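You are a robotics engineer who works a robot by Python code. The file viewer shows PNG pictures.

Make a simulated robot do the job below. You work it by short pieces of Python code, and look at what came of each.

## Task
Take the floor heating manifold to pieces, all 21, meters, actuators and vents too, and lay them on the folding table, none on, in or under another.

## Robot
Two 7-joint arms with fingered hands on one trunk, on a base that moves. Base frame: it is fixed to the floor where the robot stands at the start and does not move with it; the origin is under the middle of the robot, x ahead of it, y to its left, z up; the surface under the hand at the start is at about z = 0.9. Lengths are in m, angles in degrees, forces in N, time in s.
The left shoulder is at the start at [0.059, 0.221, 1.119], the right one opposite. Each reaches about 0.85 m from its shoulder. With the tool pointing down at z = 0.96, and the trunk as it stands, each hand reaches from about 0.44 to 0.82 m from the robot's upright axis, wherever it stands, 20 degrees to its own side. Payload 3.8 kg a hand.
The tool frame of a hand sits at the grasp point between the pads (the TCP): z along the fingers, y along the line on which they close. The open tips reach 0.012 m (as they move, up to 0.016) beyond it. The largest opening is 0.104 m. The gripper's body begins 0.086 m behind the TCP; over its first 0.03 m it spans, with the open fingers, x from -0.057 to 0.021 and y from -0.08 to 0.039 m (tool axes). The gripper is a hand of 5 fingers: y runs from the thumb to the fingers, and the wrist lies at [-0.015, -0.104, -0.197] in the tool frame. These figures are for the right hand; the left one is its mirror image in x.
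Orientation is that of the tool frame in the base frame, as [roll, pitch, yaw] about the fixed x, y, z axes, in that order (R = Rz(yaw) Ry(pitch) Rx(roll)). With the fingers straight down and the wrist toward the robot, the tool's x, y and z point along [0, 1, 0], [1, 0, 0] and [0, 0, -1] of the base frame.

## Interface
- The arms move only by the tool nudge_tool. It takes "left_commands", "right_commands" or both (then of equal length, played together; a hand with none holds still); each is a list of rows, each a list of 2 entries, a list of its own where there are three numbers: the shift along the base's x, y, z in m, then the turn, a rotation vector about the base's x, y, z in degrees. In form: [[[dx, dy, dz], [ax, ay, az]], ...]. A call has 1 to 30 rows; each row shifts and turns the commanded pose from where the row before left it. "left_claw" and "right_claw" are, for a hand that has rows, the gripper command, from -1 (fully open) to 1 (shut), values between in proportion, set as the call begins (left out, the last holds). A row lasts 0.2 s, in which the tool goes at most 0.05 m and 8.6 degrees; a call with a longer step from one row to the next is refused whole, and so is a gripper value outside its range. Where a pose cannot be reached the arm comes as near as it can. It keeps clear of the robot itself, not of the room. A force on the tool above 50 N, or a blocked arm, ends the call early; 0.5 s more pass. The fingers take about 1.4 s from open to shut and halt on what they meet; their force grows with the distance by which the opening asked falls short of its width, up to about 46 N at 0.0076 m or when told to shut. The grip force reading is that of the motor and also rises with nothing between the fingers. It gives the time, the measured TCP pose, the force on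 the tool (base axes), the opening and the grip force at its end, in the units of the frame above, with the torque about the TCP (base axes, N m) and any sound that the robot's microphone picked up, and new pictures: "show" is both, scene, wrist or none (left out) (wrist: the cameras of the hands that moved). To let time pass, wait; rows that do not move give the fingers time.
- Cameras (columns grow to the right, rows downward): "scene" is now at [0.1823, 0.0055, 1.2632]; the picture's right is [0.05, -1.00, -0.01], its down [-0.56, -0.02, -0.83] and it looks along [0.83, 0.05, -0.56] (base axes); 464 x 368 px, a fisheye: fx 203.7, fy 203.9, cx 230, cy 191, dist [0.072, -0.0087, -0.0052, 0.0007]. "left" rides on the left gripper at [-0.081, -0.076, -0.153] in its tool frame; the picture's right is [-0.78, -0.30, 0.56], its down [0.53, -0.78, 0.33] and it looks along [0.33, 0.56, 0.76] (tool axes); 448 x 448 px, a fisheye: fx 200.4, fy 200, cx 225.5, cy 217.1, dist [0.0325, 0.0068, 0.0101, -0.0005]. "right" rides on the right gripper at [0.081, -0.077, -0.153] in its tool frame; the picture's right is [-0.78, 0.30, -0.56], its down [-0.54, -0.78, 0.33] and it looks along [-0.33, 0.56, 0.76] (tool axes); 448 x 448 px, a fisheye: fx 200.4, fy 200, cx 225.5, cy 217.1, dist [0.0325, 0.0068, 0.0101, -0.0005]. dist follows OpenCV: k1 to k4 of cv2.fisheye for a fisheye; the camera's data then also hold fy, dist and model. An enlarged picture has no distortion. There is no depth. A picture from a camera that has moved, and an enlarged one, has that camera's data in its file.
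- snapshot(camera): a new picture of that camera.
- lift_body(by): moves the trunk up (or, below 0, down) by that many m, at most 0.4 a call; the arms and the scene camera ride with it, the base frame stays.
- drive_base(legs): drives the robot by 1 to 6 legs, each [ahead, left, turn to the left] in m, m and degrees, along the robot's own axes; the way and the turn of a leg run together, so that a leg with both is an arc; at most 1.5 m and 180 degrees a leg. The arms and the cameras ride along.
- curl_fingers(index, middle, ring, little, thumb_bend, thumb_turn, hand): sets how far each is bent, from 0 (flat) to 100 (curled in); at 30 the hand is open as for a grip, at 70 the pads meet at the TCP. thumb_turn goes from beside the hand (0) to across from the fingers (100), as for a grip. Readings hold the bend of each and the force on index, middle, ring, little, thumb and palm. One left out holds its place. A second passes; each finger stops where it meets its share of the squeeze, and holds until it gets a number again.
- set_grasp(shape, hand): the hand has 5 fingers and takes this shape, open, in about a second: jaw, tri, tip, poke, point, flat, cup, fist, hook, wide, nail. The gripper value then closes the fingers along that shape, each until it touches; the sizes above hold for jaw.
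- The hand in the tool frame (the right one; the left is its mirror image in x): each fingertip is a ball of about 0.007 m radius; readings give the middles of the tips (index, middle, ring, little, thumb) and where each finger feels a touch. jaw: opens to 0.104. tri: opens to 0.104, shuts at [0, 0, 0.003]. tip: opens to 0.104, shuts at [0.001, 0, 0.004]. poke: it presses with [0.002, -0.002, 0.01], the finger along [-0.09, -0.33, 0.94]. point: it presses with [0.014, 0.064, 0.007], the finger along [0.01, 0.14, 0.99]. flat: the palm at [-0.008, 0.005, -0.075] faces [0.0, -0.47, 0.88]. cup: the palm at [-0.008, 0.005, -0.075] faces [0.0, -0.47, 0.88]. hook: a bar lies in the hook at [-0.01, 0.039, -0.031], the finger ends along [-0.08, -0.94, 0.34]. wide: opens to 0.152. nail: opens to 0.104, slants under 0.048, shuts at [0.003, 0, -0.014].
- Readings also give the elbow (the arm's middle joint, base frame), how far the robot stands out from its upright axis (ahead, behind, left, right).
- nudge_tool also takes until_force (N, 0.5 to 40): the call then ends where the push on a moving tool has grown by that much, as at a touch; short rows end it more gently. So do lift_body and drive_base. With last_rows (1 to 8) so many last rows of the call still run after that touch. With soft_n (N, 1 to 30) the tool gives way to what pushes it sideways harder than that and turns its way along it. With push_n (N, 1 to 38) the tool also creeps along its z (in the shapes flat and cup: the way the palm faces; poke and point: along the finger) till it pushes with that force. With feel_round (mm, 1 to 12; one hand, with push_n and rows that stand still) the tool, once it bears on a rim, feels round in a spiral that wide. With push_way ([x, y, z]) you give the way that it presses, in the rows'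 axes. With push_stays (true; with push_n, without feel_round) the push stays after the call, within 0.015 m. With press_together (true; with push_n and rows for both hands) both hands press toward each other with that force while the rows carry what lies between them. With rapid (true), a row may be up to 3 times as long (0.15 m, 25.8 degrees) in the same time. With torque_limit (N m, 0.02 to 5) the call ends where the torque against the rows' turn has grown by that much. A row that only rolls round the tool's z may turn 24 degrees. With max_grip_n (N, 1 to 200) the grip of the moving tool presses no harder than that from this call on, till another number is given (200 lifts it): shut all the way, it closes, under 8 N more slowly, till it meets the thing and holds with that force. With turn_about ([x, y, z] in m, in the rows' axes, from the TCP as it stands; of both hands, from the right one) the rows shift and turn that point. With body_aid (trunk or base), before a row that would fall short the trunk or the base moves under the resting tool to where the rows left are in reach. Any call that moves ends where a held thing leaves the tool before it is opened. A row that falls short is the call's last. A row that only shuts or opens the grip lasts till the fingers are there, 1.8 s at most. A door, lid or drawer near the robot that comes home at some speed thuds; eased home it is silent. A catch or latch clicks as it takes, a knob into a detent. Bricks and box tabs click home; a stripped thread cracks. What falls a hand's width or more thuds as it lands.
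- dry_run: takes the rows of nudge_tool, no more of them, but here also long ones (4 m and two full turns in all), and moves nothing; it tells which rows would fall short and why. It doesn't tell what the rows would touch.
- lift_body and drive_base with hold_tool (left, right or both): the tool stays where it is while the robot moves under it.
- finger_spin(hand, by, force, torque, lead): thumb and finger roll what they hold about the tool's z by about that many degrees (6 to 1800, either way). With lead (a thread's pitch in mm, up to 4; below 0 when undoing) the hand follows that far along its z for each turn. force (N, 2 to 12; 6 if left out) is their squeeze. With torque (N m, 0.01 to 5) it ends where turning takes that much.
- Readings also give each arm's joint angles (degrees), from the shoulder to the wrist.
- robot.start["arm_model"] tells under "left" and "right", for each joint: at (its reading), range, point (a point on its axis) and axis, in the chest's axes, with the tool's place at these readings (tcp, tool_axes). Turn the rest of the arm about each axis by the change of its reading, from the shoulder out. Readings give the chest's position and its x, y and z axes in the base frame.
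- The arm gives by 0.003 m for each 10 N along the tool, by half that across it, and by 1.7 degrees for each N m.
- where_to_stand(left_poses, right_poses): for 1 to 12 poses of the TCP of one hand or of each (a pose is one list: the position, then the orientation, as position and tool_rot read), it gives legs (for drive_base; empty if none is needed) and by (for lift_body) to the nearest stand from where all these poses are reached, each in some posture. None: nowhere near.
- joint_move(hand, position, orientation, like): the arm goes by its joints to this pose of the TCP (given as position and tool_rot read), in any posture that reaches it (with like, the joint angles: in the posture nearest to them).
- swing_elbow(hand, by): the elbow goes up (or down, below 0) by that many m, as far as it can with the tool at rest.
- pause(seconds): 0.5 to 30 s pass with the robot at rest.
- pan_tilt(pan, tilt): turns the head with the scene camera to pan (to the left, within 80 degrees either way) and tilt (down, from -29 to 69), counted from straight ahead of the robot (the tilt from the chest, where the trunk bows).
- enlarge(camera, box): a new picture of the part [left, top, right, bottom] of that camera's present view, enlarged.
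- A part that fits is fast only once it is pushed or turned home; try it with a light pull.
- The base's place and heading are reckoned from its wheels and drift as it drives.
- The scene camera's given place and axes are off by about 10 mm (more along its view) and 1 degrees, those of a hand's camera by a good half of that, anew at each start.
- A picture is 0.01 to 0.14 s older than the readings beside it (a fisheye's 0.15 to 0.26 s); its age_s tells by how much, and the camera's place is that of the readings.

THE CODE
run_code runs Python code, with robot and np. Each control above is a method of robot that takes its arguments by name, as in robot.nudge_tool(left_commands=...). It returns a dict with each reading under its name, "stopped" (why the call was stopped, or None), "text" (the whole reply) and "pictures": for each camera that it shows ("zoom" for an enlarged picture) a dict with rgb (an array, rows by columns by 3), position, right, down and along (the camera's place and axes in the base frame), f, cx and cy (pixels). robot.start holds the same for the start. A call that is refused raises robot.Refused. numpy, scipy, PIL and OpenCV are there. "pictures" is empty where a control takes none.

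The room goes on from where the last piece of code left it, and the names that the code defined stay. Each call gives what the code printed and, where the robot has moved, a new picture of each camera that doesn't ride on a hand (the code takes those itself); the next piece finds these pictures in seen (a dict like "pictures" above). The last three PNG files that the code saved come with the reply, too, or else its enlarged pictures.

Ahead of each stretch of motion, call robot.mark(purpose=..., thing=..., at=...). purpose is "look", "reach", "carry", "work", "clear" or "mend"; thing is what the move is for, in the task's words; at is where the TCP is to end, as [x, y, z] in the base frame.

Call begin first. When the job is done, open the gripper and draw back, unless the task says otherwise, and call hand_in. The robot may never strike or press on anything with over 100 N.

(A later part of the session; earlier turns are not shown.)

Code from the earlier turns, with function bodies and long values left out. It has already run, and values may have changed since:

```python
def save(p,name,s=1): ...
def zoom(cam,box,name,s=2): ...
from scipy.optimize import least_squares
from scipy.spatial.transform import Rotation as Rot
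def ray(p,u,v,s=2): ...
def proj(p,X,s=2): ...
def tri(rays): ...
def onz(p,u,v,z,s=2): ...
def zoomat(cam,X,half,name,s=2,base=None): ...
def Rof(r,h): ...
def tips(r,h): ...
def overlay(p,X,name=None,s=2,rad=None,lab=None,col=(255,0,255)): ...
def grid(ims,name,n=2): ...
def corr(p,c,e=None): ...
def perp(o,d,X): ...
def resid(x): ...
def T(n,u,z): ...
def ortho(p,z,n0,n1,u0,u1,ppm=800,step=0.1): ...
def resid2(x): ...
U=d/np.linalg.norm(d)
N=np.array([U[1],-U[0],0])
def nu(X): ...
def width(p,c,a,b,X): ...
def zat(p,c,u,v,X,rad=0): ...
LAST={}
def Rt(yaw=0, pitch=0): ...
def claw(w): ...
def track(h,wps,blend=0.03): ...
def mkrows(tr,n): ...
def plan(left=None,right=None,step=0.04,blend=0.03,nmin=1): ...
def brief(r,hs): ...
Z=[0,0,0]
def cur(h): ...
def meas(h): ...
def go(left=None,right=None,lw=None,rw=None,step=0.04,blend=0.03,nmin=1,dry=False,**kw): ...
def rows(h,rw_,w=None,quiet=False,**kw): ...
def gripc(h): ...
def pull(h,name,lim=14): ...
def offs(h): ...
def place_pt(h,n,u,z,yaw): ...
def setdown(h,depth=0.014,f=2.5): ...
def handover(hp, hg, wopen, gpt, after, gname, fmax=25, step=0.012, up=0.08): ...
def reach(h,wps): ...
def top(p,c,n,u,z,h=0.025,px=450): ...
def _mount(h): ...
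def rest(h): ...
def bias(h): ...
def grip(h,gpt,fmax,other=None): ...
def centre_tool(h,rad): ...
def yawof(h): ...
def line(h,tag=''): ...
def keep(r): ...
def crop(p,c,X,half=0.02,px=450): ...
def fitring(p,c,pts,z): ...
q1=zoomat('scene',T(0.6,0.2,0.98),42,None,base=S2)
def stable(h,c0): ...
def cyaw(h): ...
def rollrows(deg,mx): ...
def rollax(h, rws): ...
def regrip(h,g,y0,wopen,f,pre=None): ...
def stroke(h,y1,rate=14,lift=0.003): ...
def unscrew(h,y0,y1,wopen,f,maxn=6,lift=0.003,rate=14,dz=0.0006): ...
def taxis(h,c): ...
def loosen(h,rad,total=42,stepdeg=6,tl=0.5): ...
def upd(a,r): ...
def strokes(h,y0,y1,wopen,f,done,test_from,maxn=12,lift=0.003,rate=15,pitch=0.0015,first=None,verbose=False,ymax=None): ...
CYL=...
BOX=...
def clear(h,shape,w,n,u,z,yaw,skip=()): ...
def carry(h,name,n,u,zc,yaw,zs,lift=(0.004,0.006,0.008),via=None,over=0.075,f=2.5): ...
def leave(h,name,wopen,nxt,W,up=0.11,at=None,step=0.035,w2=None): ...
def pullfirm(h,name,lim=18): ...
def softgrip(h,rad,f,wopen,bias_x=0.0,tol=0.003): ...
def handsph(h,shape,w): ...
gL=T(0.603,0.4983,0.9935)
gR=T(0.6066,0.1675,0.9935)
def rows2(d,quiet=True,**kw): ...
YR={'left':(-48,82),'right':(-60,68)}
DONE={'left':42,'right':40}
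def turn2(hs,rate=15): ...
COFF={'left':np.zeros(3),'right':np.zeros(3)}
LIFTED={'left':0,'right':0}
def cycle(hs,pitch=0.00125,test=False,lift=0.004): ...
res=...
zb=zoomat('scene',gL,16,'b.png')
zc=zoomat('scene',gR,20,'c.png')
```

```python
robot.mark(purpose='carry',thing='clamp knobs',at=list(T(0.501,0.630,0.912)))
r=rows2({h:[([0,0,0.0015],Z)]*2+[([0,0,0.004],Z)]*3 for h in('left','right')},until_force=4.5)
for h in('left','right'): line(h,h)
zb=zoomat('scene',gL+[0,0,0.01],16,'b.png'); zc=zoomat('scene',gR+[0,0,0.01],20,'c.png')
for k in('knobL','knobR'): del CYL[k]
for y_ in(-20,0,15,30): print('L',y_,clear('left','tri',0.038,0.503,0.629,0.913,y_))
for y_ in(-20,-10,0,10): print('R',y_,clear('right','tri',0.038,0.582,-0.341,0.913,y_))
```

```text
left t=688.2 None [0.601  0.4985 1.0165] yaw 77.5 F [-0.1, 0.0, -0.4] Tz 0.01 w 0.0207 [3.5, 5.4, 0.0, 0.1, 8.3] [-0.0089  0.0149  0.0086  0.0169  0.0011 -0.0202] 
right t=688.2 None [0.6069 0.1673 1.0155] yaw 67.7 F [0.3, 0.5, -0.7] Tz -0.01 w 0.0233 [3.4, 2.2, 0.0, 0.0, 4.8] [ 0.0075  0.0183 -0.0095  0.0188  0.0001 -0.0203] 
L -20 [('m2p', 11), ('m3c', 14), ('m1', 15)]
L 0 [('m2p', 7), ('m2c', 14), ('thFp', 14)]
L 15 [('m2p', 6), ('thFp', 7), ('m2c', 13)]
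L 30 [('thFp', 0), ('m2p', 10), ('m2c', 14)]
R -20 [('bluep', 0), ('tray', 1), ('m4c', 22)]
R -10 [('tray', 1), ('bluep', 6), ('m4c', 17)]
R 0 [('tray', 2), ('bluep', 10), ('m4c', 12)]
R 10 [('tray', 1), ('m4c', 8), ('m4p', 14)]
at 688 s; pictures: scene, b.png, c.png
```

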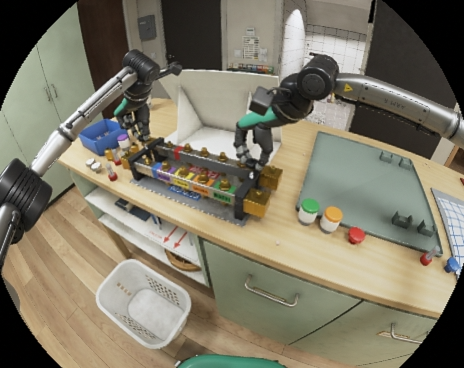

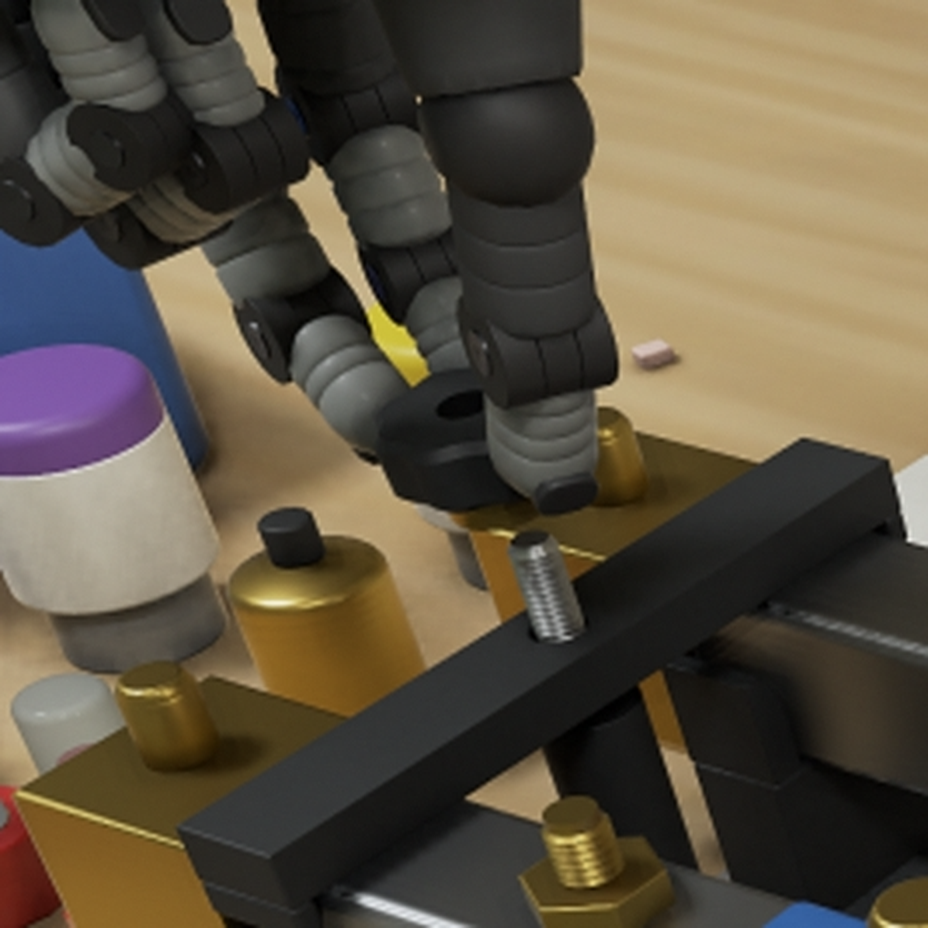

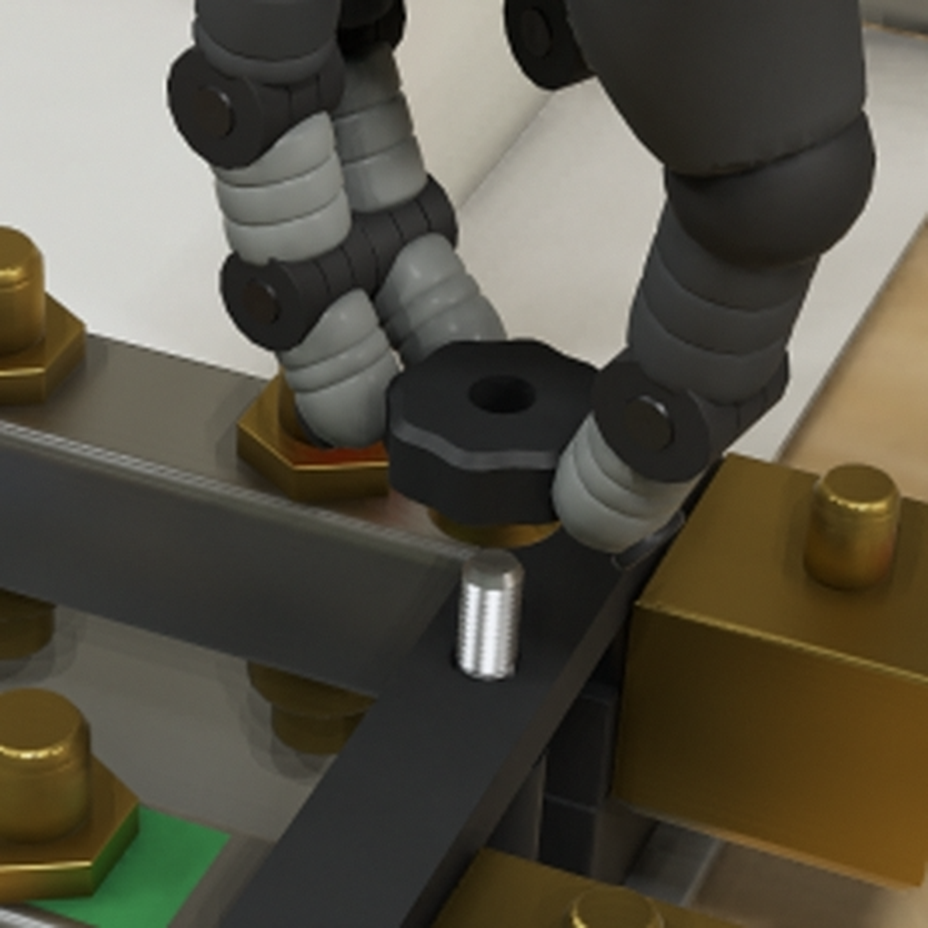

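```python
ppL,RpL=T(0.500,0.631,0.921),Rt(-8); ppR,RpR=T(0.581,-0.338,0.920),Rt(0)
pL=cur('left')[0]; pR=cur('right')[0]
Lw=[(pL+[0,0,0.02],None),(T(0.51,0.61,1.03),RpL),(ppL+[0,0,0.08],RpL),(ppL+[0,0,0.01],RpL)]
Rw=[(pR+[0,0,0.02],None),(T(0.58,-0.05,1.035),Rt(20)),(T(0.581,-0.32,1.02),RpR),(ppR+[0,0,0.07],RpR),(ppR+[0,0,0.01],RpR)]
if go(left=Lw,right=Rw,dry=True):
    r=go(left=Lw,right=Rw,blend=0.015,step=0.035)
    zl=zoomat('left',ppL,90,'a.png'); zr=zoomat('right',ppR,90,'b.png')
```

```text
['every row is in reach']
t=693.2 stop=None
  left nuz=[0.4988 0.629  0.9323] yaw=-8.3 F=[0.1, -0.6, -0.2] T=[-0.03, -0.02, -0.02] w=0.0203 gf=9.3 ff=[3.4, 5.6, 0.1, 0.0, 8.2, 0.1]
  right nuz=[ 0.5782 -0.3416  0.9299] yaw=-0.3 F=[0.3, 0.5, -0.4] T=[0.01, -0.01, 0.01] w=0.0229 gf=6.1 ff=[3.4, 1.7, 0.0, 0.0, 4.6, 0.0]
  left_touch: [[-0.0058, 0.0107, 0.0035], [0.0078, 0.0133, 0.0041], -, -, [0.0014, -0.0144, 0.0029]] | right_touch: [[0.0076, 0.0145, 0.0037], [-0.0061, 0.0131, 0.0045], -, -, [0.0008, -0.014, 0.0033]] | left joints allow a turn about the tool's z of: [30.0, -150.0] | right joints allow a turn about the tool's z of: [70.0, -10.0]
at 693 s; pictures: scene, a.png, b.png
```

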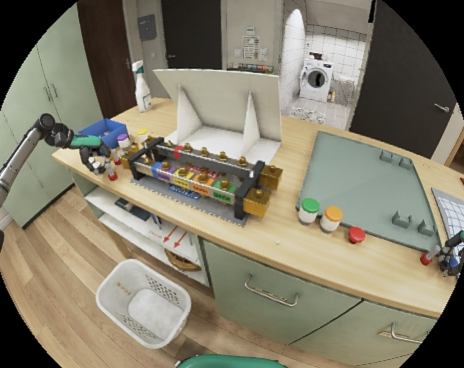

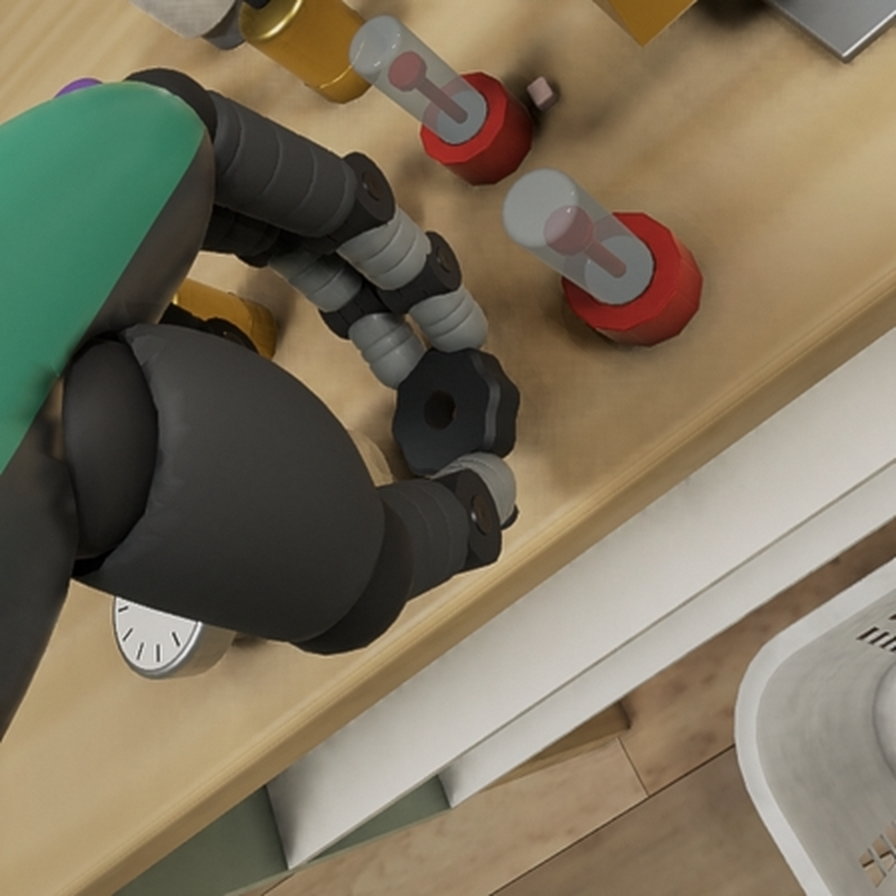

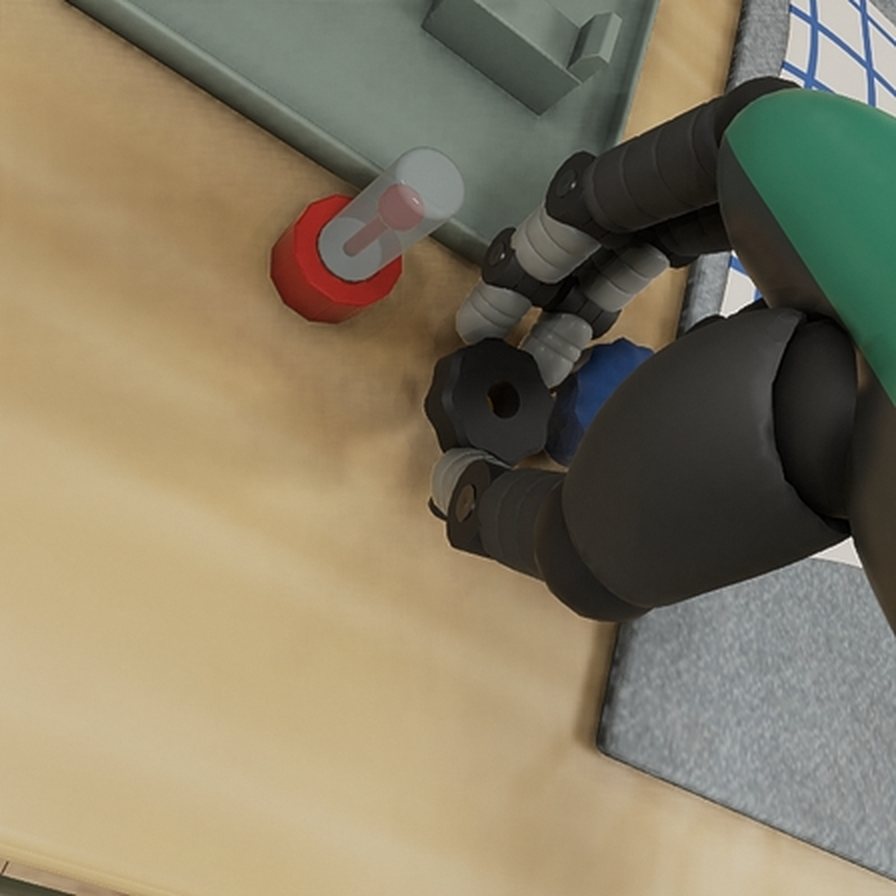

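```python
import inspect
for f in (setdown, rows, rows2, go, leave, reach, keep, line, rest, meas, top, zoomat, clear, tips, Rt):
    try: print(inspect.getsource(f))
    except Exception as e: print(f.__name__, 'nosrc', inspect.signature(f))
for h in ('left','right'):
    print(h, nu(meas(h)[0]), nu(cur(h)[0]), meas(h)[0][2], cur(h)[0][2])
print(LAST.keys())
print(LAST['text'])
```

```text
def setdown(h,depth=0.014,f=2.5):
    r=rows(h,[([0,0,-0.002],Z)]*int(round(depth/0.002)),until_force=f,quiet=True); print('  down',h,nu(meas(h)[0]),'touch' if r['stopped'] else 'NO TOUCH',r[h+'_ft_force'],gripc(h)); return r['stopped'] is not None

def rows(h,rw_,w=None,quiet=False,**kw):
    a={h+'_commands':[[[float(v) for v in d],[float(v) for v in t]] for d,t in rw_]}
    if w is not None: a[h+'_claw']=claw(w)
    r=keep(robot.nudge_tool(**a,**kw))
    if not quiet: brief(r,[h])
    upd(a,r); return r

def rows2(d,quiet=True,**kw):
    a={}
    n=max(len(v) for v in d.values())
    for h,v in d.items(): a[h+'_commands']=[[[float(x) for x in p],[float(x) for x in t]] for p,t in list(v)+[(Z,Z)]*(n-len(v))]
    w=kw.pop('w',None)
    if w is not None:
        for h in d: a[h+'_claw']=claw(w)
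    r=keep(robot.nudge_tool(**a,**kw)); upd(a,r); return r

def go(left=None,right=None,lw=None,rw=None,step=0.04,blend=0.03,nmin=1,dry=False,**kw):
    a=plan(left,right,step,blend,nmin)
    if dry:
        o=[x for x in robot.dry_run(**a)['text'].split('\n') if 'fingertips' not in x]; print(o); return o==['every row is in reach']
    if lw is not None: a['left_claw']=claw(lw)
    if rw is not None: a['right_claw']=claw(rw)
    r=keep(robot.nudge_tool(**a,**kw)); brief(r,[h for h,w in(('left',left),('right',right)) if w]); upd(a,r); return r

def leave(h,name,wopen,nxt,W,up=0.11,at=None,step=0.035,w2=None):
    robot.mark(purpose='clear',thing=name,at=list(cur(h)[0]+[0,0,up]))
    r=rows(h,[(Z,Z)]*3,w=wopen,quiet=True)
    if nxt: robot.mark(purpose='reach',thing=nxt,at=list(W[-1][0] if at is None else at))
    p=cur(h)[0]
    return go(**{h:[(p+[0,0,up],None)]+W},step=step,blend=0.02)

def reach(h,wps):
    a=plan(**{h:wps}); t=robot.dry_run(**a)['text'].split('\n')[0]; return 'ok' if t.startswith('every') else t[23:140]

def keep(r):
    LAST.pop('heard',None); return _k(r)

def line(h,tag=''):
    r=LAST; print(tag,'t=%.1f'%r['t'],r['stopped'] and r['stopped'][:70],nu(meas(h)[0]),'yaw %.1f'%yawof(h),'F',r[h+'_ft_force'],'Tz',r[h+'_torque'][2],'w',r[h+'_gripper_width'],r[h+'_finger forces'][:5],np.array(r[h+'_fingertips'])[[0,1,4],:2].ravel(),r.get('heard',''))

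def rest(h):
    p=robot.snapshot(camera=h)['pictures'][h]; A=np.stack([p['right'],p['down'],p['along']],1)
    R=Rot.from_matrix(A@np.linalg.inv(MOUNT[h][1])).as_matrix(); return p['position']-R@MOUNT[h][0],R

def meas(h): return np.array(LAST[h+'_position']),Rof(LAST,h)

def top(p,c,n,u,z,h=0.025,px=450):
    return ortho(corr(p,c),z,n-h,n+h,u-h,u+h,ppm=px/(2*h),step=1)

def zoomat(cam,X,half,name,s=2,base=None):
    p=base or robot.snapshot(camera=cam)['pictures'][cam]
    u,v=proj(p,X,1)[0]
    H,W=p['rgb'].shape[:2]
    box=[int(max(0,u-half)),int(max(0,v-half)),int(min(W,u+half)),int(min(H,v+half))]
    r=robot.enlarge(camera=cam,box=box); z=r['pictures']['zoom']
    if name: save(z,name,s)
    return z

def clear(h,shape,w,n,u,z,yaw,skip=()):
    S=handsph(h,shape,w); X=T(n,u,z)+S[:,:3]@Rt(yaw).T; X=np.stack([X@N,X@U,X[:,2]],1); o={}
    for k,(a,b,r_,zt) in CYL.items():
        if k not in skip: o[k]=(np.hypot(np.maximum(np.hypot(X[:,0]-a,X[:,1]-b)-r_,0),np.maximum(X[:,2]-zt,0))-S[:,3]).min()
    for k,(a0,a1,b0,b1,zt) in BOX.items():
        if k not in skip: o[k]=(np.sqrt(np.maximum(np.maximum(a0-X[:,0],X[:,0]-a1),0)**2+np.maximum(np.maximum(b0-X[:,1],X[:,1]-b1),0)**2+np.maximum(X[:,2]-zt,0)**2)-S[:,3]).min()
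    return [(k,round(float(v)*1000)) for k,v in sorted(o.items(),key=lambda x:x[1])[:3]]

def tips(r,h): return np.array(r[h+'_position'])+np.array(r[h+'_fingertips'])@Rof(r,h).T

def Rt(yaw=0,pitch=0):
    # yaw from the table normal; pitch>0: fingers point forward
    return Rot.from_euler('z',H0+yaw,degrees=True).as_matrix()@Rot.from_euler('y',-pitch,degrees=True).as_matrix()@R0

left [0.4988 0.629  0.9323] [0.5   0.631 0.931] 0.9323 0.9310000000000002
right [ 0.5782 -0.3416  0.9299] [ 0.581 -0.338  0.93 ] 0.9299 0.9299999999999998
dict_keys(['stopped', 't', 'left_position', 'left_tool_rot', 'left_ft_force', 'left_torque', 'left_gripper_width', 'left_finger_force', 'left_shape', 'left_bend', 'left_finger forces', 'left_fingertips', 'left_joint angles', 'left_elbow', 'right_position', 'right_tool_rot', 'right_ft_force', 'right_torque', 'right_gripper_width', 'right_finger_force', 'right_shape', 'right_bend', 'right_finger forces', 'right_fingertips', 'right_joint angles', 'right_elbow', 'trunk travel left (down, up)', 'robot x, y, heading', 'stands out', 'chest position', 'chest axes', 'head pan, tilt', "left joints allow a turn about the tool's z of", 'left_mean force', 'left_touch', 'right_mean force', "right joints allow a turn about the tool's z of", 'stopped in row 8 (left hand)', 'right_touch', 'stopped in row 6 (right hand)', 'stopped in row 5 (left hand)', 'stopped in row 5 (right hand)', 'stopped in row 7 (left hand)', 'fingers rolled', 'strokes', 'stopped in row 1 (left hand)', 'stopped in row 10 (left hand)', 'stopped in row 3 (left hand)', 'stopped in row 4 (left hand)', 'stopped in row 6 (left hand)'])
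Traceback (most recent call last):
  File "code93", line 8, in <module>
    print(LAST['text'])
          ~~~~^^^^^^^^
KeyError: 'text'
at 693 s; pictures: none, as the robot has not moved
```

```python
robot.mark(purpose='carry',thing='knob',at=list(T(0.500,0.631,0.914)))
r=rows2({'left':[([0,0,-0.004],Z)]*2,'right':[(list(0.0015*np.array(U)+[0,0,-0.004]),Z)]*2})
a=setdown('left',0.016,2.0)
robot.mark(purpose='carry',thing='knob',at=list(T(0.581,-0.335,0.912)))
b=setdown('right',0.016,2.0)
line('left');line('right')
zoomat('left',T(0.5,0.631,0.912),70,'a.png'); zoomat('right',T(0.58,-0.338,0.912),70,'b.png')
```

```text
down left [0.5    0.6309 0.9181] touch [-0.3, -0.2, 1.3] [0.4974 0.6267 0.9148]
  down right [ 0.5787 -0.3364  0.9154] touch [-0.1, -1.2, 0.5] [ 0.578  -0.332   0.9119]
 t=697.3 stopped in row 6 (right hand): the force on the tool changed by as muc [0.5    0.632  0.9186] yaw -8.3 F [0.3, 0.2, 1.9] Tz -0.01 w 0.0194 [2.2, 6.5, 0.0, 0.0, 8.4] [-0.0096  0.0148  0.0103  0.0171  0.0014 -0.0203] 
 t=697.3 stopped in row 6 (right hand): the force on the tool changed by as muc [ 0.5787 -0.3364  0.9154] yaw -0.3 F [-0.1, -1.2, 0.5] Tz 0.0 w 0.0247 [4.4, 2.7, 0.0, 0.0, 5.9] [ 0.0085  0.0184 -0.0072  0.0176  0.0002 -0.02  ]
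at 697 s; pictures: scene, a.png, b.png
```

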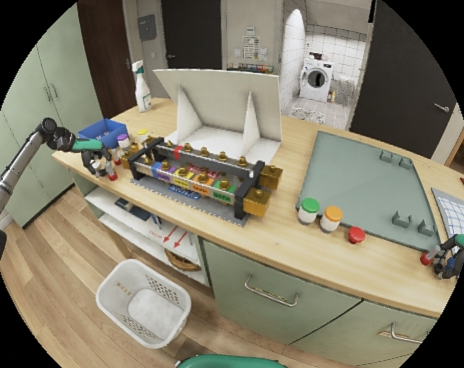

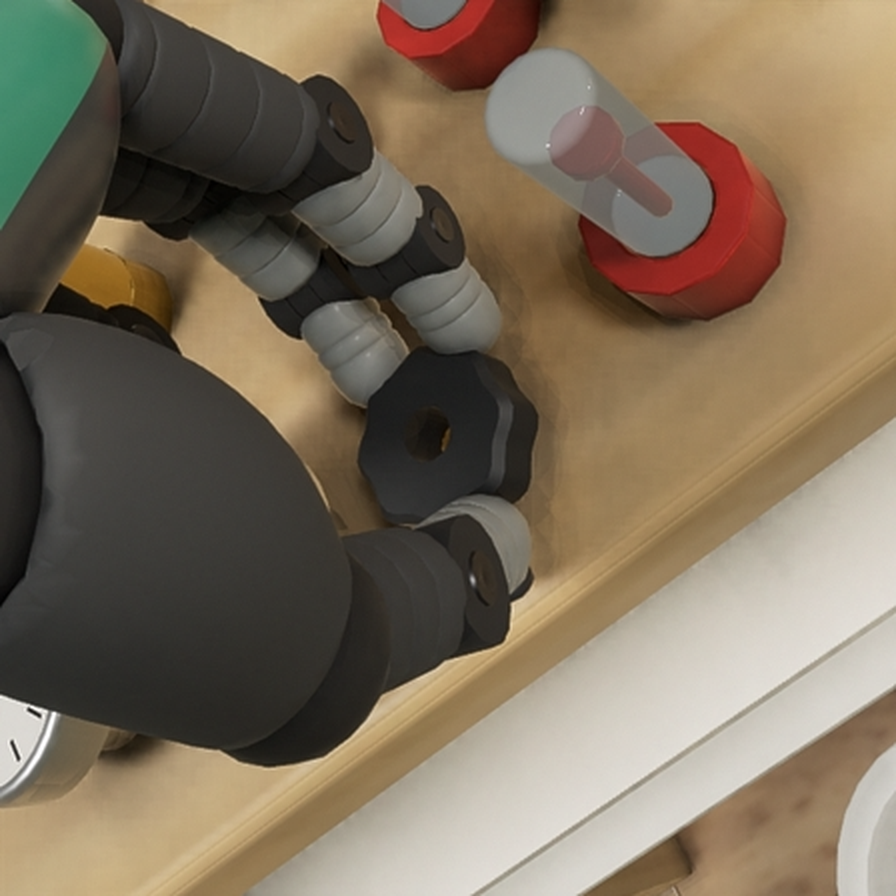

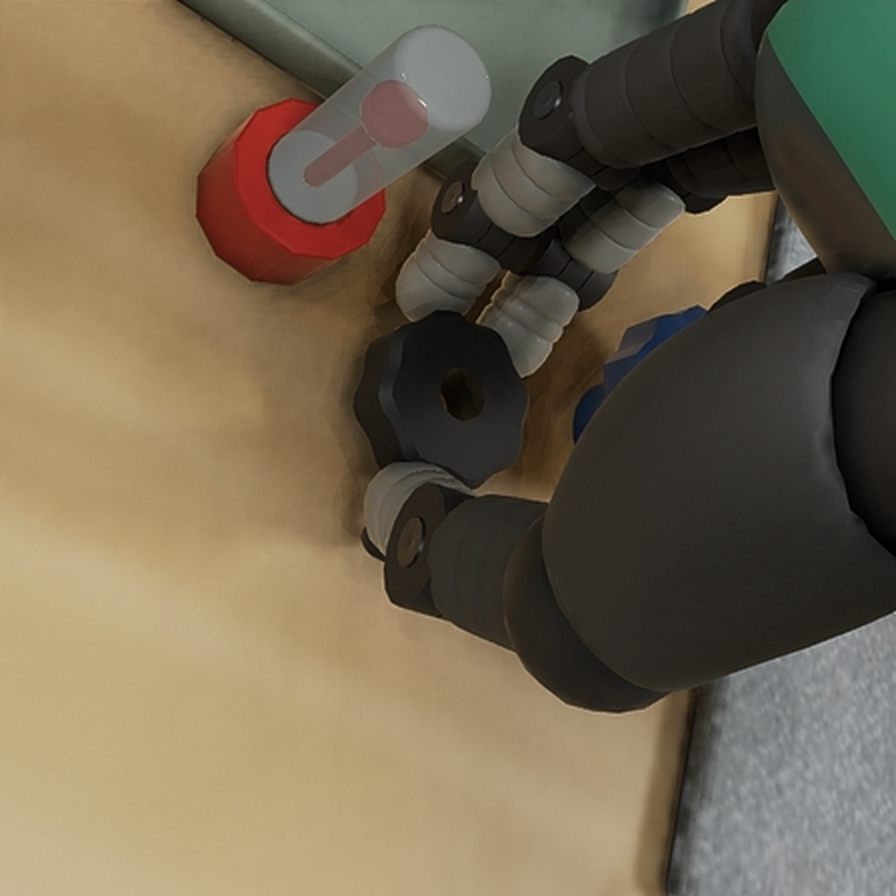

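```python
am=robot.start['arm_model']
print(am['right'])
for k in ('left_joint angles','right_joint angles','left_elbow','right_elbow','chest position','chest axes','trunk travel left (down, up)','stands out',"left joints allow a turn about the tool's z of","right joints allow a turn about the tool's z of"): print(k,LAST[k])
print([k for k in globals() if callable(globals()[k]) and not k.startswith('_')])
for h,pos in (('right',(0.607,0.1673)),('left',(0.602,0.4985)),('left',(0.607,0.1673))):
    for yaw in (90,-90):
        p=cur(h)[0]
        W=[(p+[0,0,0.11],None),(T(*pos,1.05),Rt(yaw)),(T(*pos,0.98),Rt(yaw))]
        a=plan(**{h:W}); print(h,pos,yaw,[x for x in robot.dry_run(**a)['text'].split('\n') if 'fingertips' not in x])
p=robot.snapshot(camera='scene')['pictures']['scene']
z=zoomat('scene',T(0.6,0.25,0.95),100,'a.png')
```

```text
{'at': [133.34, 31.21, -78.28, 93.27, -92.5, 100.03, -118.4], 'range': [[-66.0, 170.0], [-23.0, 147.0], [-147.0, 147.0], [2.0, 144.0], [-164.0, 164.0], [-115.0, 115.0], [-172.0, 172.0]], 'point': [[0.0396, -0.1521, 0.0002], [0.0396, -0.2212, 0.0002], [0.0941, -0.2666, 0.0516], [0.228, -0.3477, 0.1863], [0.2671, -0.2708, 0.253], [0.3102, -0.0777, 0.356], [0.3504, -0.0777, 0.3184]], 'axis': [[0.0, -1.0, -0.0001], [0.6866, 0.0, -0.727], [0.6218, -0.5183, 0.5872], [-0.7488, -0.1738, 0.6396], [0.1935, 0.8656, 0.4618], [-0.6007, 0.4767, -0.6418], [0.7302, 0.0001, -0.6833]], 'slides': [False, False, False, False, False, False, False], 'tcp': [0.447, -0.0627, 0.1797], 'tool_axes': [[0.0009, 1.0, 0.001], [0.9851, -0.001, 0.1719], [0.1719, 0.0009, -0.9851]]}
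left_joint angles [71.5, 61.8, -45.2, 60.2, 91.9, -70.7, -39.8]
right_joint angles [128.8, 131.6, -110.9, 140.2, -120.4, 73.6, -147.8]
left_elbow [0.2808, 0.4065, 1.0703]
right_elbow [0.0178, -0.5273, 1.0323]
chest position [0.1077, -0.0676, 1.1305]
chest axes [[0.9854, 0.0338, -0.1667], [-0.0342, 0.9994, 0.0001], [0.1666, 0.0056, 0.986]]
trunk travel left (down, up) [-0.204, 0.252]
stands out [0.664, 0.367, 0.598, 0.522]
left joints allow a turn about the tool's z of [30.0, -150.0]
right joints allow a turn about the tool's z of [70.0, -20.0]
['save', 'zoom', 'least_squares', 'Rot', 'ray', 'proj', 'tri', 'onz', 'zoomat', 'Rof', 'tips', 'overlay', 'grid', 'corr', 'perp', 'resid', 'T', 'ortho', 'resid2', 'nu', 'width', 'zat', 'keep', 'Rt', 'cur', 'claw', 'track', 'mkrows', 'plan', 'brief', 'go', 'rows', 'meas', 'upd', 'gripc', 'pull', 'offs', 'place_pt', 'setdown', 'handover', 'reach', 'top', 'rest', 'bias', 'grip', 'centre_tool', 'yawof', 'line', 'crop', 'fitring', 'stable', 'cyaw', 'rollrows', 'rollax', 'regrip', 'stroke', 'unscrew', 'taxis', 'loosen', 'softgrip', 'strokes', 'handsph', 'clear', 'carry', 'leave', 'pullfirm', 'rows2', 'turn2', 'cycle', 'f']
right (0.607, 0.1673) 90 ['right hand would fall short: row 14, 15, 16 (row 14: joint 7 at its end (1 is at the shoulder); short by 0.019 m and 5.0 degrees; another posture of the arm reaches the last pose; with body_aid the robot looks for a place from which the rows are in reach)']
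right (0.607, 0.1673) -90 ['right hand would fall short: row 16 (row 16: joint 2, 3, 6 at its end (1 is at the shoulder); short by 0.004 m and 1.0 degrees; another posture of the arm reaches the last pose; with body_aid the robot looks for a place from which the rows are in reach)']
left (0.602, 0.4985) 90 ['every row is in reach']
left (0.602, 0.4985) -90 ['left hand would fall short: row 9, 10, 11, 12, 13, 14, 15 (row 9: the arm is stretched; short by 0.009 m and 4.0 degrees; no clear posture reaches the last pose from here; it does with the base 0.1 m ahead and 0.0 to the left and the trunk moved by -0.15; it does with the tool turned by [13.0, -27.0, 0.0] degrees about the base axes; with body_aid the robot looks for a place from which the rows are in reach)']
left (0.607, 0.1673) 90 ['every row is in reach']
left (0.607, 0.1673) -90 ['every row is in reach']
at 697 s; pictures: scene, a.png
```

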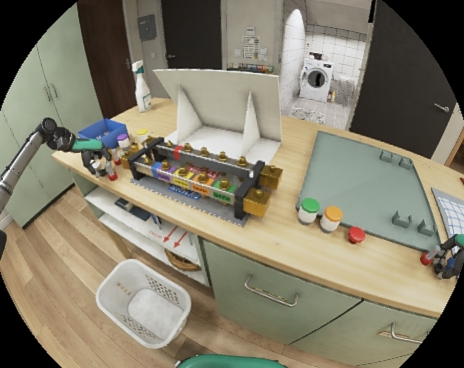

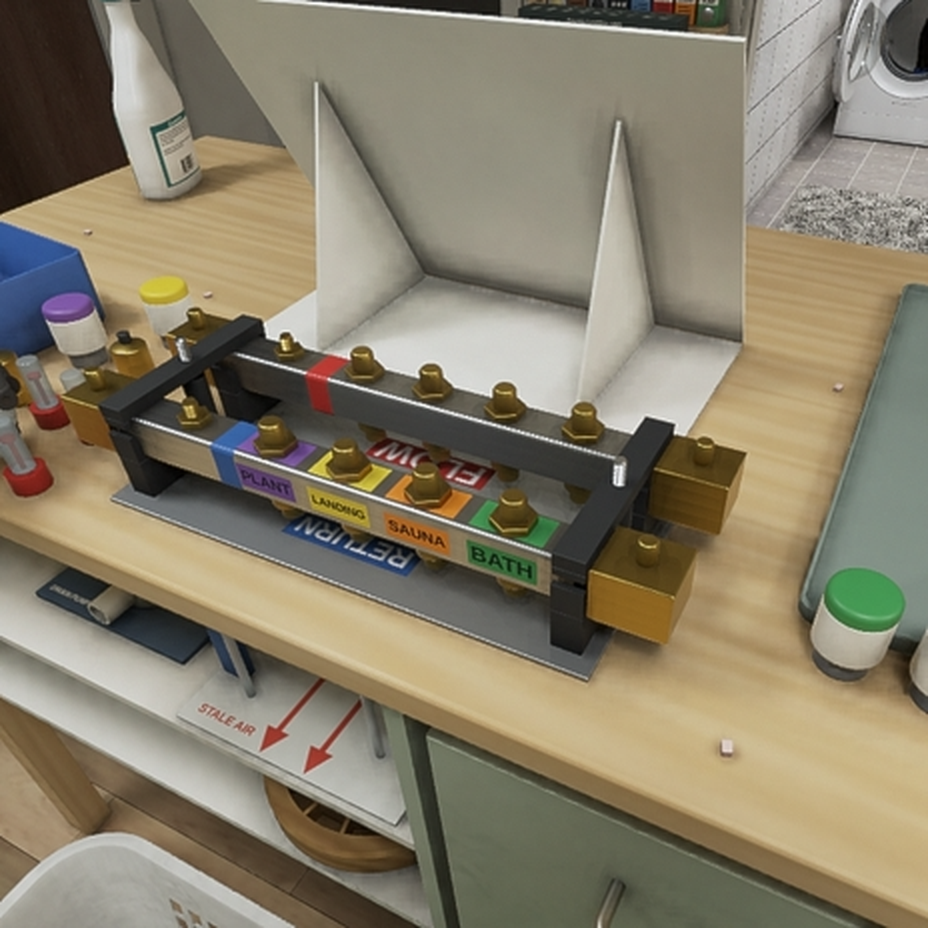

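```python
def fk(h,q,chest=None,full=False):
    m=am[h]; R=np.eye(3); t=np.zeros(3); pts=[]
    for a0,p,ax,qi in zip(m['at'],m['point'],m['axis'],q):
        p=np.array(p); ax=np.array(ax)/np.linalg.norm(ax)
        pts.append(R@p+t)
        Ri=Rot.from_rotvec(ax*np.radians(qi-a0)).as_matrix(); ti=p-Ri@p
        t=R@ti+t; R=R@Ri
    P=R@np.array(m['tcp'])+t; A=R@np.array(m['tool_axes']).T
    cp,ca=chest or (np.array(LAST['chest position']),np.array(LAST['chest axes']).T)
    if full: return cp+ca@P, ca@A, [cp+ca@x for x in pts]
    return cp+ca@P, ca@A
for h in ('left','right'):
    P,A=fk(h,LAST[h+'_joint angles']); print(h,P-meas(h)[0],np.degrees(Rot.from_matrix(A@meas(h)[1].T).magnitude()))
def ik(h,P,R,q0,reg=0.0004):
    lo,hi=np.array(am[h]['range']).T
    def f(q):
        p,A=fk(h,q); return np.r_[(p-P)*100,Rot.from_matrix(A@R.T).as_rotvec()*20,reg*(q-q0)]
    s=least_squares(f,np.clip(q0,lo+1.1,hi-1.1),bounds=(lo+1,hi-1)); p,A=fk(h,s.x)
    return s.x,np.linalg.norm(p-P),np.degrees(Rot.from_matrix(A@R.T).magnitude())
def Rp(yaw,pitch): return Rt(yaw,pitch)
qs={'A':np.array([110,70,-70,90,-100,80,-120.]),'B':np.array([90,60,-45,80,90,-70,40.])}
for name,(n,u,z,yaw,pit) in {'clampR':(0.607,0.167,0.975,90,0),'mat':(0.50,-0.50,0.91,0,0),'row':(0.587,-0.205,0.91,0,0),'nearbar':(0.556,0.332,0.951,0,0),'nearbar up':(0.556,0.332,1.03,0,0),'gap':(0.75,0.12,0.93,90,0),'gap tilt':(0.75,0.12,0.93,90,35)}.items():
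    for k,q0 in qs.items():
        q,e,ea=ik('right',T(n,u,z),Rt(yaw,pit),q0); print(name,k,np.round(q),round(e,4),round(ea,1),nu(fk('right',q,full=True)[2][3]))
print(LAST['left_fingertips'],LAST['right_fingertips'])
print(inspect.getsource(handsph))
p=robot.snapshot(camera='right')['pictures']['right']
save(p,'a.png',2)
im=top(p,'r',0.56,-0.45,0.9,0.2,800); print(type(im))
```

```text
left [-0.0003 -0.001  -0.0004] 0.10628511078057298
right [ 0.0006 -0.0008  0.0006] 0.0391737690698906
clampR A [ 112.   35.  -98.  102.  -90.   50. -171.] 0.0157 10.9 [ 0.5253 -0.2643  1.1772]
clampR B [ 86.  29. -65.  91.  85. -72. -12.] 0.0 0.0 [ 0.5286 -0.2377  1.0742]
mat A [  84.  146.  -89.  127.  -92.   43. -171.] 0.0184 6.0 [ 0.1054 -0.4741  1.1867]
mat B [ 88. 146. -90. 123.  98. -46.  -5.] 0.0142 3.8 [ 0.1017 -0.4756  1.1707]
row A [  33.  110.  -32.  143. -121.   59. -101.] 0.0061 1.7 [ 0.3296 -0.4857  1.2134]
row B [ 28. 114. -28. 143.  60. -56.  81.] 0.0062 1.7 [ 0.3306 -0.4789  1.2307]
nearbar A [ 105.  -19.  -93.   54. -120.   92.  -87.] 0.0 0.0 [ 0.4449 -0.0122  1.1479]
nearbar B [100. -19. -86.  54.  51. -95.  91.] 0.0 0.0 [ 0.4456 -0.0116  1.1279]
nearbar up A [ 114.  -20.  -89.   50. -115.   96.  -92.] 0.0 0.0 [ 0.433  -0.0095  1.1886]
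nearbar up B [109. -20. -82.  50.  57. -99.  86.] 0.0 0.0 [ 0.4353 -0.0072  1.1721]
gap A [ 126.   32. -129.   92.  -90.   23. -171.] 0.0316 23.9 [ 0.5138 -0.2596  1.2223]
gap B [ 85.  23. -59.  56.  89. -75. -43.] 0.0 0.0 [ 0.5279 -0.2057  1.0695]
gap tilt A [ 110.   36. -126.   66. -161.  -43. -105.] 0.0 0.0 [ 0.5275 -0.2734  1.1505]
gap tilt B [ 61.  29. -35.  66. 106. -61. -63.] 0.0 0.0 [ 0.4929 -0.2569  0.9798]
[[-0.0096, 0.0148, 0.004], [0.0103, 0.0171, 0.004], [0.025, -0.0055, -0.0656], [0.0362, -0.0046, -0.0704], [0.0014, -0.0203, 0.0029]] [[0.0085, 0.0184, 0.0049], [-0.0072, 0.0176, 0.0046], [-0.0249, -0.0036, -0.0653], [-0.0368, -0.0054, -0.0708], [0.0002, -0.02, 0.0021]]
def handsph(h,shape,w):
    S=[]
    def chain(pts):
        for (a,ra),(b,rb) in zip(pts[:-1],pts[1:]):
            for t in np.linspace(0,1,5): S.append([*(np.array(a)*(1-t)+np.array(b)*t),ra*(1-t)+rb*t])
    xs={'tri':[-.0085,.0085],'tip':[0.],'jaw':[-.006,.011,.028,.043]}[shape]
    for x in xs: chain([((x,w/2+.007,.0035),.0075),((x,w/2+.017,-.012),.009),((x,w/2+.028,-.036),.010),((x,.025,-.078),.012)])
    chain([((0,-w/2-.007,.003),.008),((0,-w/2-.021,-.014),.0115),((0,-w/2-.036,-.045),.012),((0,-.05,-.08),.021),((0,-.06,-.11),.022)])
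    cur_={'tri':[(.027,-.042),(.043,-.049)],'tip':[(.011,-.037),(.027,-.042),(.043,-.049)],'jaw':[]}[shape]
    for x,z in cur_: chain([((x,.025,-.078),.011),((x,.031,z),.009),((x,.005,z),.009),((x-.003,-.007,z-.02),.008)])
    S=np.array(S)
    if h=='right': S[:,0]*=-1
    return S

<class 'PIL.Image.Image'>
at 697 s; pictures: a.png
```

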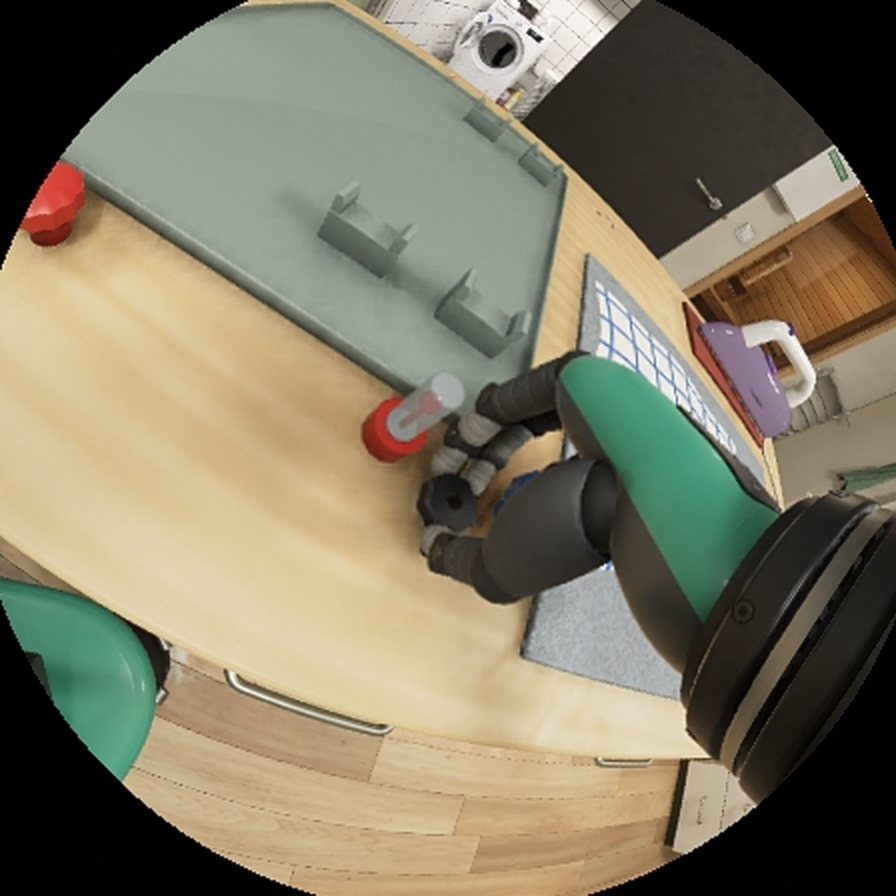

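```python
bx,by,bh=LAST['robot x, y, heading']; print(bx,by,bh)
cp0=np.array(LAST['chest position']); ca0=np.array(LAST['chest axes']).T
def chest_for(dh,dn=0,du=0,dz=0):
    R=Rot.from_euler('z',dh,degrees=True).as_matrix(); b=np.array([bx,by,0])
    return b+R@(cp0-b)+dn*np.array(N)+du*np.array(U)+[0,0,dz], R@ca0
def ik2(h,P,R,q0,ch,reg=0.0004):
    lo,hi=np.array(am[h]['range']).T
    def f(q):
        p,A=fk(h,q,ch); return np.r_[(p-P)*100,Rot.from_matrix(A@R.T).as_rotvec()*20,reg*(q-q0)]
    s=least_squares(f,np.clip(q0,lo+1.1,hi-1.1),bounds=(lo+1,hi-1)); p,A=fk(h,s.x,ch)
    return s.x,np.linalg.norm(p-P),np.degrees(Rot.from_matrix(A@R.T).magnitude())
def RtP(yaw,pitch):  # pitch about the hand's own x
    return Rt(yaw,pitch)
print(am['left']['range'])
tests=[('left','clampL',(0.602,0.4985,0.975,90,0)),('left','clampR',(0.607,0.167,0.975,90,0)),('left','row',(0.587,-0.205,0.91,0,0)),('left','far',(0.652,0.332,0.951,0,0)),('left','strip',(0.53,-0.17,0.935,0,0)),('left','strip tilt',(0.52,-0.17,0.93,0,35)),('left','gap',(0.74,0.13,0.935,90,0)),('left','gap tilt',(0.74,0.115,0.93,90,35)),
('right','clampR',(0.607,0.167,0.975,90,0)),('right','mat',(0.50,-0.48,0.91,0,0)),('right','row',(0.587,-0.205,0.91,0,0)),('right','near',(0.556,0.332,0.951,0,0)),('right','near up',(0.556,0.332,1.02,0,0)),('right','gap tilt',(0.74,0.115,0.93,90,35))]
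for dh in (0,-7,-14,-21,-30):
    print('dh',dh); ch=chest_for(dh)
    for h,name,(n,u,z,yaw,pit) in tests:
        q0=np.array(LAST['left_joint angles']) if h=='left' else qs['B']
        q,e,ea=ik2(h,T(n,u,z),Rt(yaw,pit),q0,ch)
        print('  ',h,name,np.round(q).astype(int).tolist(),'OK' if e<0.001 else 'X %.3f %.0f'%(e,ea))
```

```text
0.0892 -0.0643 1.9
[[-66.0, 170.0], [-23.0, 147.0], [-147.0, 147.0], [2.0, 144.0], [-164.0, 164.0], [-115.0, 115.0], [-172.0, 172.0]]
dh 0
   left clampL [86, 32, -57, 68, 30, -109, 85] OK
   left clampR [112, 4, -97, 75, 77, -114, 133] OK
   left row [95, -22, -90, 76, 48, -78, 80] X 0.016 5
   left far [77, 37, -54, 87, 58, -75, 19] OK
   left strip [78, -22, -77, 88, 31, -101, 73] OK
   left strip tilt [57, -16, -90, 103, -22, -97, 72] OK
   left gap [101, -22, -90, 25, 56, -99, 111] X 0.021 7
   left gap tilt [90, -22, -90, 40, 18, -112, 112] X 0.047 15
   right clampR [86, 29, -65, 91, 85, -72, -12] OK
   right mat [90, 146, -90, 127, 93, -48, 1] X 0.015 4
   right row [28, 114, -28, 143, 60, -56, 81] X 0.006 2
   right near [100, -19, -86, 54, 51, -95, 91] OK
   right near up [108, -20, -82, 51, 56, -98, 87] OK
   right gap tilt [59, 30, -35, 70, 106, -60, -62] OK
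dh -7
   left clampL [80, 44, -51, 77, 30, -113, 86] OK
   left clampR [114, 15, -101, 83, 82, -114, 139] OK
   left row [85, -22, -81, 72, 37, -90, 75] OK
   left far [73, 49, -50, 94, 59, -75, 22] OK
   left strip [75, -16, -74, 93, 27, -106, 73] OK
   left strip tilt [58, -11, -88, 107, -23, -102, 73] OK
   left gap [100, -22, -90, 14, 55, -101, 107] X 0.007 2
   left gap tilt [90, -22, -90, 30, 19, -114, 111] X 0.031 10
   right clampR [88, 18, -66, 82, 86, -72, -16] OK
   right mat [90, 140, -90, 130, 88, -44, 6] OK
   right row [70, 88, -64, 140, 52, -75, 72] OK
   right near [103, -22, -90, 56, 56, -88, 92] X 0.013 4
   right near up [114, -22, -90, 55, 66, -89, 90] X 0.014 5
   right gap tilt [66, 19, -38, 60, 105, -62, -66] OK
dh -14
   left clampL [76, 56, -48, 85, 35, -114, 89] OK
   left clampR [117, 25, -104, 91, 85, -114, 143] OK
   left row [76, -15, -73, 79, 26, -98, 72] OK
   left far [67, 61, -46, 101, 62, -73, 25] OK
   left strip [73, -9, -71, 98, 25, -110, 75] OK
   left strip tilt [58, -6, -86, 110, -24, -106, 74] OK
   left gap [95, -6, -74, 32, 40, -112, 112] OK
   left gap tilt [91, -22, -94, 19, 24, -114, 111] X 0.016 5
   right clampR [89, 7, -67, 73, 87, -72, -22] OK
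   right mat [84, 128, -84, 129, 86, -43, 12] OK
   right row [71, 74, -63, 135, 50, -80, 68] OK
   right near [103, -22, -90, 63, 55, -82, 93] X 0.031 10
   right near up [114, -22, -90, 61, 67, -82, 91] X 0.032 10
   right gap tilt [72, 6, -40, 45, 104, -65, -72] OK
dh -21
   left clampL [68, 70, -43, 92, 40, -113, 92] OK
   left clampR [121, 35, -108, 99, 87, -114, 147] OK
   left row [74, -8, -70, 86, 24, -102, 74] OK
   left far [64, 77, -46, 107, 68, -68, 28] OK
   left strip [71, -3, -68, 104, 24, -114, 77] OK
   left strip tilt [58, -1, -84, 114, -25, -111, 74] OK
   left gap [99, 11, -88, 51, 58, -114, 123] OK
   left gap tilt [93, -20, -111, 11, 43, -114, 111] X 0.003 1
   right clampR [91, -4, -67, 63, 88, -73, -28] OK
   right mat [79, 115, -78, 127, 83, -44, 17] OK
   right row [74, 62, -66, 129, 48, -82, 64] OK
   right near [102, -22, -90, 68, 54, -75, 93] X 0.051 15
   right near up [115, -22, -90, 67, 67, -75, 92] X 0.051 15
   right gap tilt [86, -13, -35, 11, 103, -71, -88] OK
dh -30
   left clampL [67, 91, -50, 98, 55, -106, 99] OK
   left clampR [128, 48, -115, 108, 89, -114, 151] OK
   left row [72, 3, -66, 95, 23, -107, 76] OK
   left far [68, 97, -56, 113, 76, -57, 31] OK
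   left strip [79, 10, -72, 111, 35, -114, 89] OK
   left strip tilt [53, 6, -79, 120, -31, -114, 71] OK
   left gap [104, 29, -97, 67, 69, -114, 132] OK
   left gap tilt [110, -3, -144, 45, 87, -114, 130] OK
   right clampR [93, -20, -66, 46, 88, -74, -37] OK
   right mat [73, 98, -68, 122, 79, -49, 20] OK
   right row [78, 48, -71, 121, 47, -82, 61] OK
   right near [100, -22, -90, 75, 51, -68, 93] X 0.077 22
   right near up [115, -22, -90, 74, 66, -66, 93] X 0.078 22
   right gap tilt [87, -20, -52, 11, 119, -64, -89] X 0.017 5
at 697 s; pictures: none, as the robot has not moved
```

```python
qa,e,ea=ik('right',T(0.58,-0.335,1.03),Rt(0),np.array(LAST['right_joint angles'])); print(np.round(qa),e)
for zz in (1.06,):
  qb,e,ea=ik('right',T(0.60,0.16,zz),Rt(90),np.array([86,29,-65,91,85,-72,-12.])); print(np.round(qb),e)
  for t in np.linspace(0,1,11):
    P,A,pts=fk('right',qa+(qb-qa)*t,full=True); print(round(t,1),nu(P),np.round(A[:,2],2),'wrist',nu(pts[5]),'elbow',nu(pts[3]))
print(CYL); print(BOX)
```

```text
[ 137.  120.  -95.  136. -105.   92. -147.] 1.4334979782643496e-07
[ 94.  28. -61.  89.  90. -80.  -9.] 3.7895753262977745e-08
0.0 [ 0.58  -0.335  1.03 ] [ 0.  0. -1.] wrist [ 0.4756 -0.3499  1.2272] elbow [ 0.2464 -0.5043  1.0481]
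0.1 [ 0.5999 -0.2205  1.0806] [ 0.12  0.42 -0.9 ] wrist [ 0.5019 -0.3304  1.249 ] elbow [ 0.2813 -0.5083  1.0812]
0.2 [ 0.5944 -0.1184  1.161 ] [ 0.09  0.82 -0.57] wrist [ 0.5277 -0.3033  1.2678] elbow [ 0.319  -0.5032  1.11  ]
0.3 [ 0.5891 -0.0498  1.2609] [ 0.01  1.   -0.05] wrist [ 0.5521 -0.2693  1.2825] elbow [ 0.358  -0.4894  1.1332]
0.4 [ 0.6099 -0.018   1.3554] [0.02 0.87 0.49] wrist [ 0.574  -0.2296  1.2926] elbow [ 0.3967 -0.4677  1.15  ]
0.5 [ 0.6661 -0.0079  1.4118] [0.24 0.5  0.83] wrist [ 0.5923 -0.1855  1.2976] elbow [ 0.4333 -0.4388  1.1596]
0.6 [0.741  0.0041 1.4053] [0.6  0.08 0.8 ] wrist [ 0.6065 -0.1385  1.2977] elbow [ 0.4662 -0.4039  1.1622]
0.7 [0.7967 0.0355 1.3339] [ 0.91 -0.18  0.37] wrist [ 0.616  -0.0898  1.2931] elbow [ 0.4939 -0.3641  1.1579]
0.8 [0.7951 0.0854 1.2236] [ 0.94 -0.21 -0.27] wrist [ 0.6207 -0.0406  1.2844] elbow [ 0.5149 -0.3208  1.1475]
0.9 [0.7222 0.135  1.1189] [ 0.59 -0.08 -0.8 ] wrist [0.6203 0.0081 1.2723] elbow [ 0.5282 -0.2754  1.1322]
1.0 [0.6  0.16 1.06] [-0.  0. -1.] wrist [0.615  0.0556 1.2572] elbow [ 0.5331 -0.2291  1.1133]
{'purple': (0.654, 0.69, 0.0195, 0.956), 'yellow': (0.7165, 0.638, 0.0195, 0.956), 'green': (0.602, 0.021, 0.0195, 0.956), 'orange': (0.6, -0.032, 0.0195, 0.956), 'ventN': (0.642, 0.611, 0.014, 0.942), 'ventNc': (0.642, 0.611, 0.005, 0.952), 'ventF': (0.581, 0.695, 0.014, 0.942), 'ventFc': (0.581, 0.695, 0.005, 0.952), 'm1': (0.574, 0.592, 0.0075, 0.957), 'm1c': (0.574, 0.592, 0.0135, 0.918), 'm2p': (0.574, 0.637, 0.0075, 0.957), 'm2c': (0.574, 0.637, 0.0135, 0.918), 'm4p': (0.6, -0.3, 0.0075, 0.957), 'm4c': (0.6, -0.3, 0.0135, 0.918), 'thNp': (0.512, 0.728, 0.0185, 0.929), 'bluep': (0.596, -0.385, 0.0195, 0.929), 'thFp': (0.508, 0.672, 0.0185, 0.929), 'redp': (0.592, -0.097, 0.0195, 0.929), 'm3p':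 (0.505, 0.583, 0.0075, 0.957), 'm3c': (0.505, 0.583, 0.0135, 0.918)}
{'blockN': (0.536, 0.574, 0.11, 0.553, 0.972), 'blockF': (0.632, 0.671, 0.11, 0.553, 0.972), 'bluebox': (0.56, 0.74, 0.748, 0.95, 0.968), 'tray': (0.622, 1.12, -0.375, 0.056, 0.913), 'clampL': (0.53, 0.68, 0.486, 0.506, 0.98), 'clampR': (0.53, 0.68, 0.156, 0.176, 0.98), 'mat': (0.525, 0.97, -1.2, -0.412, 0.909)}
at 697 s; pictures: none, as the robot has not moved
```

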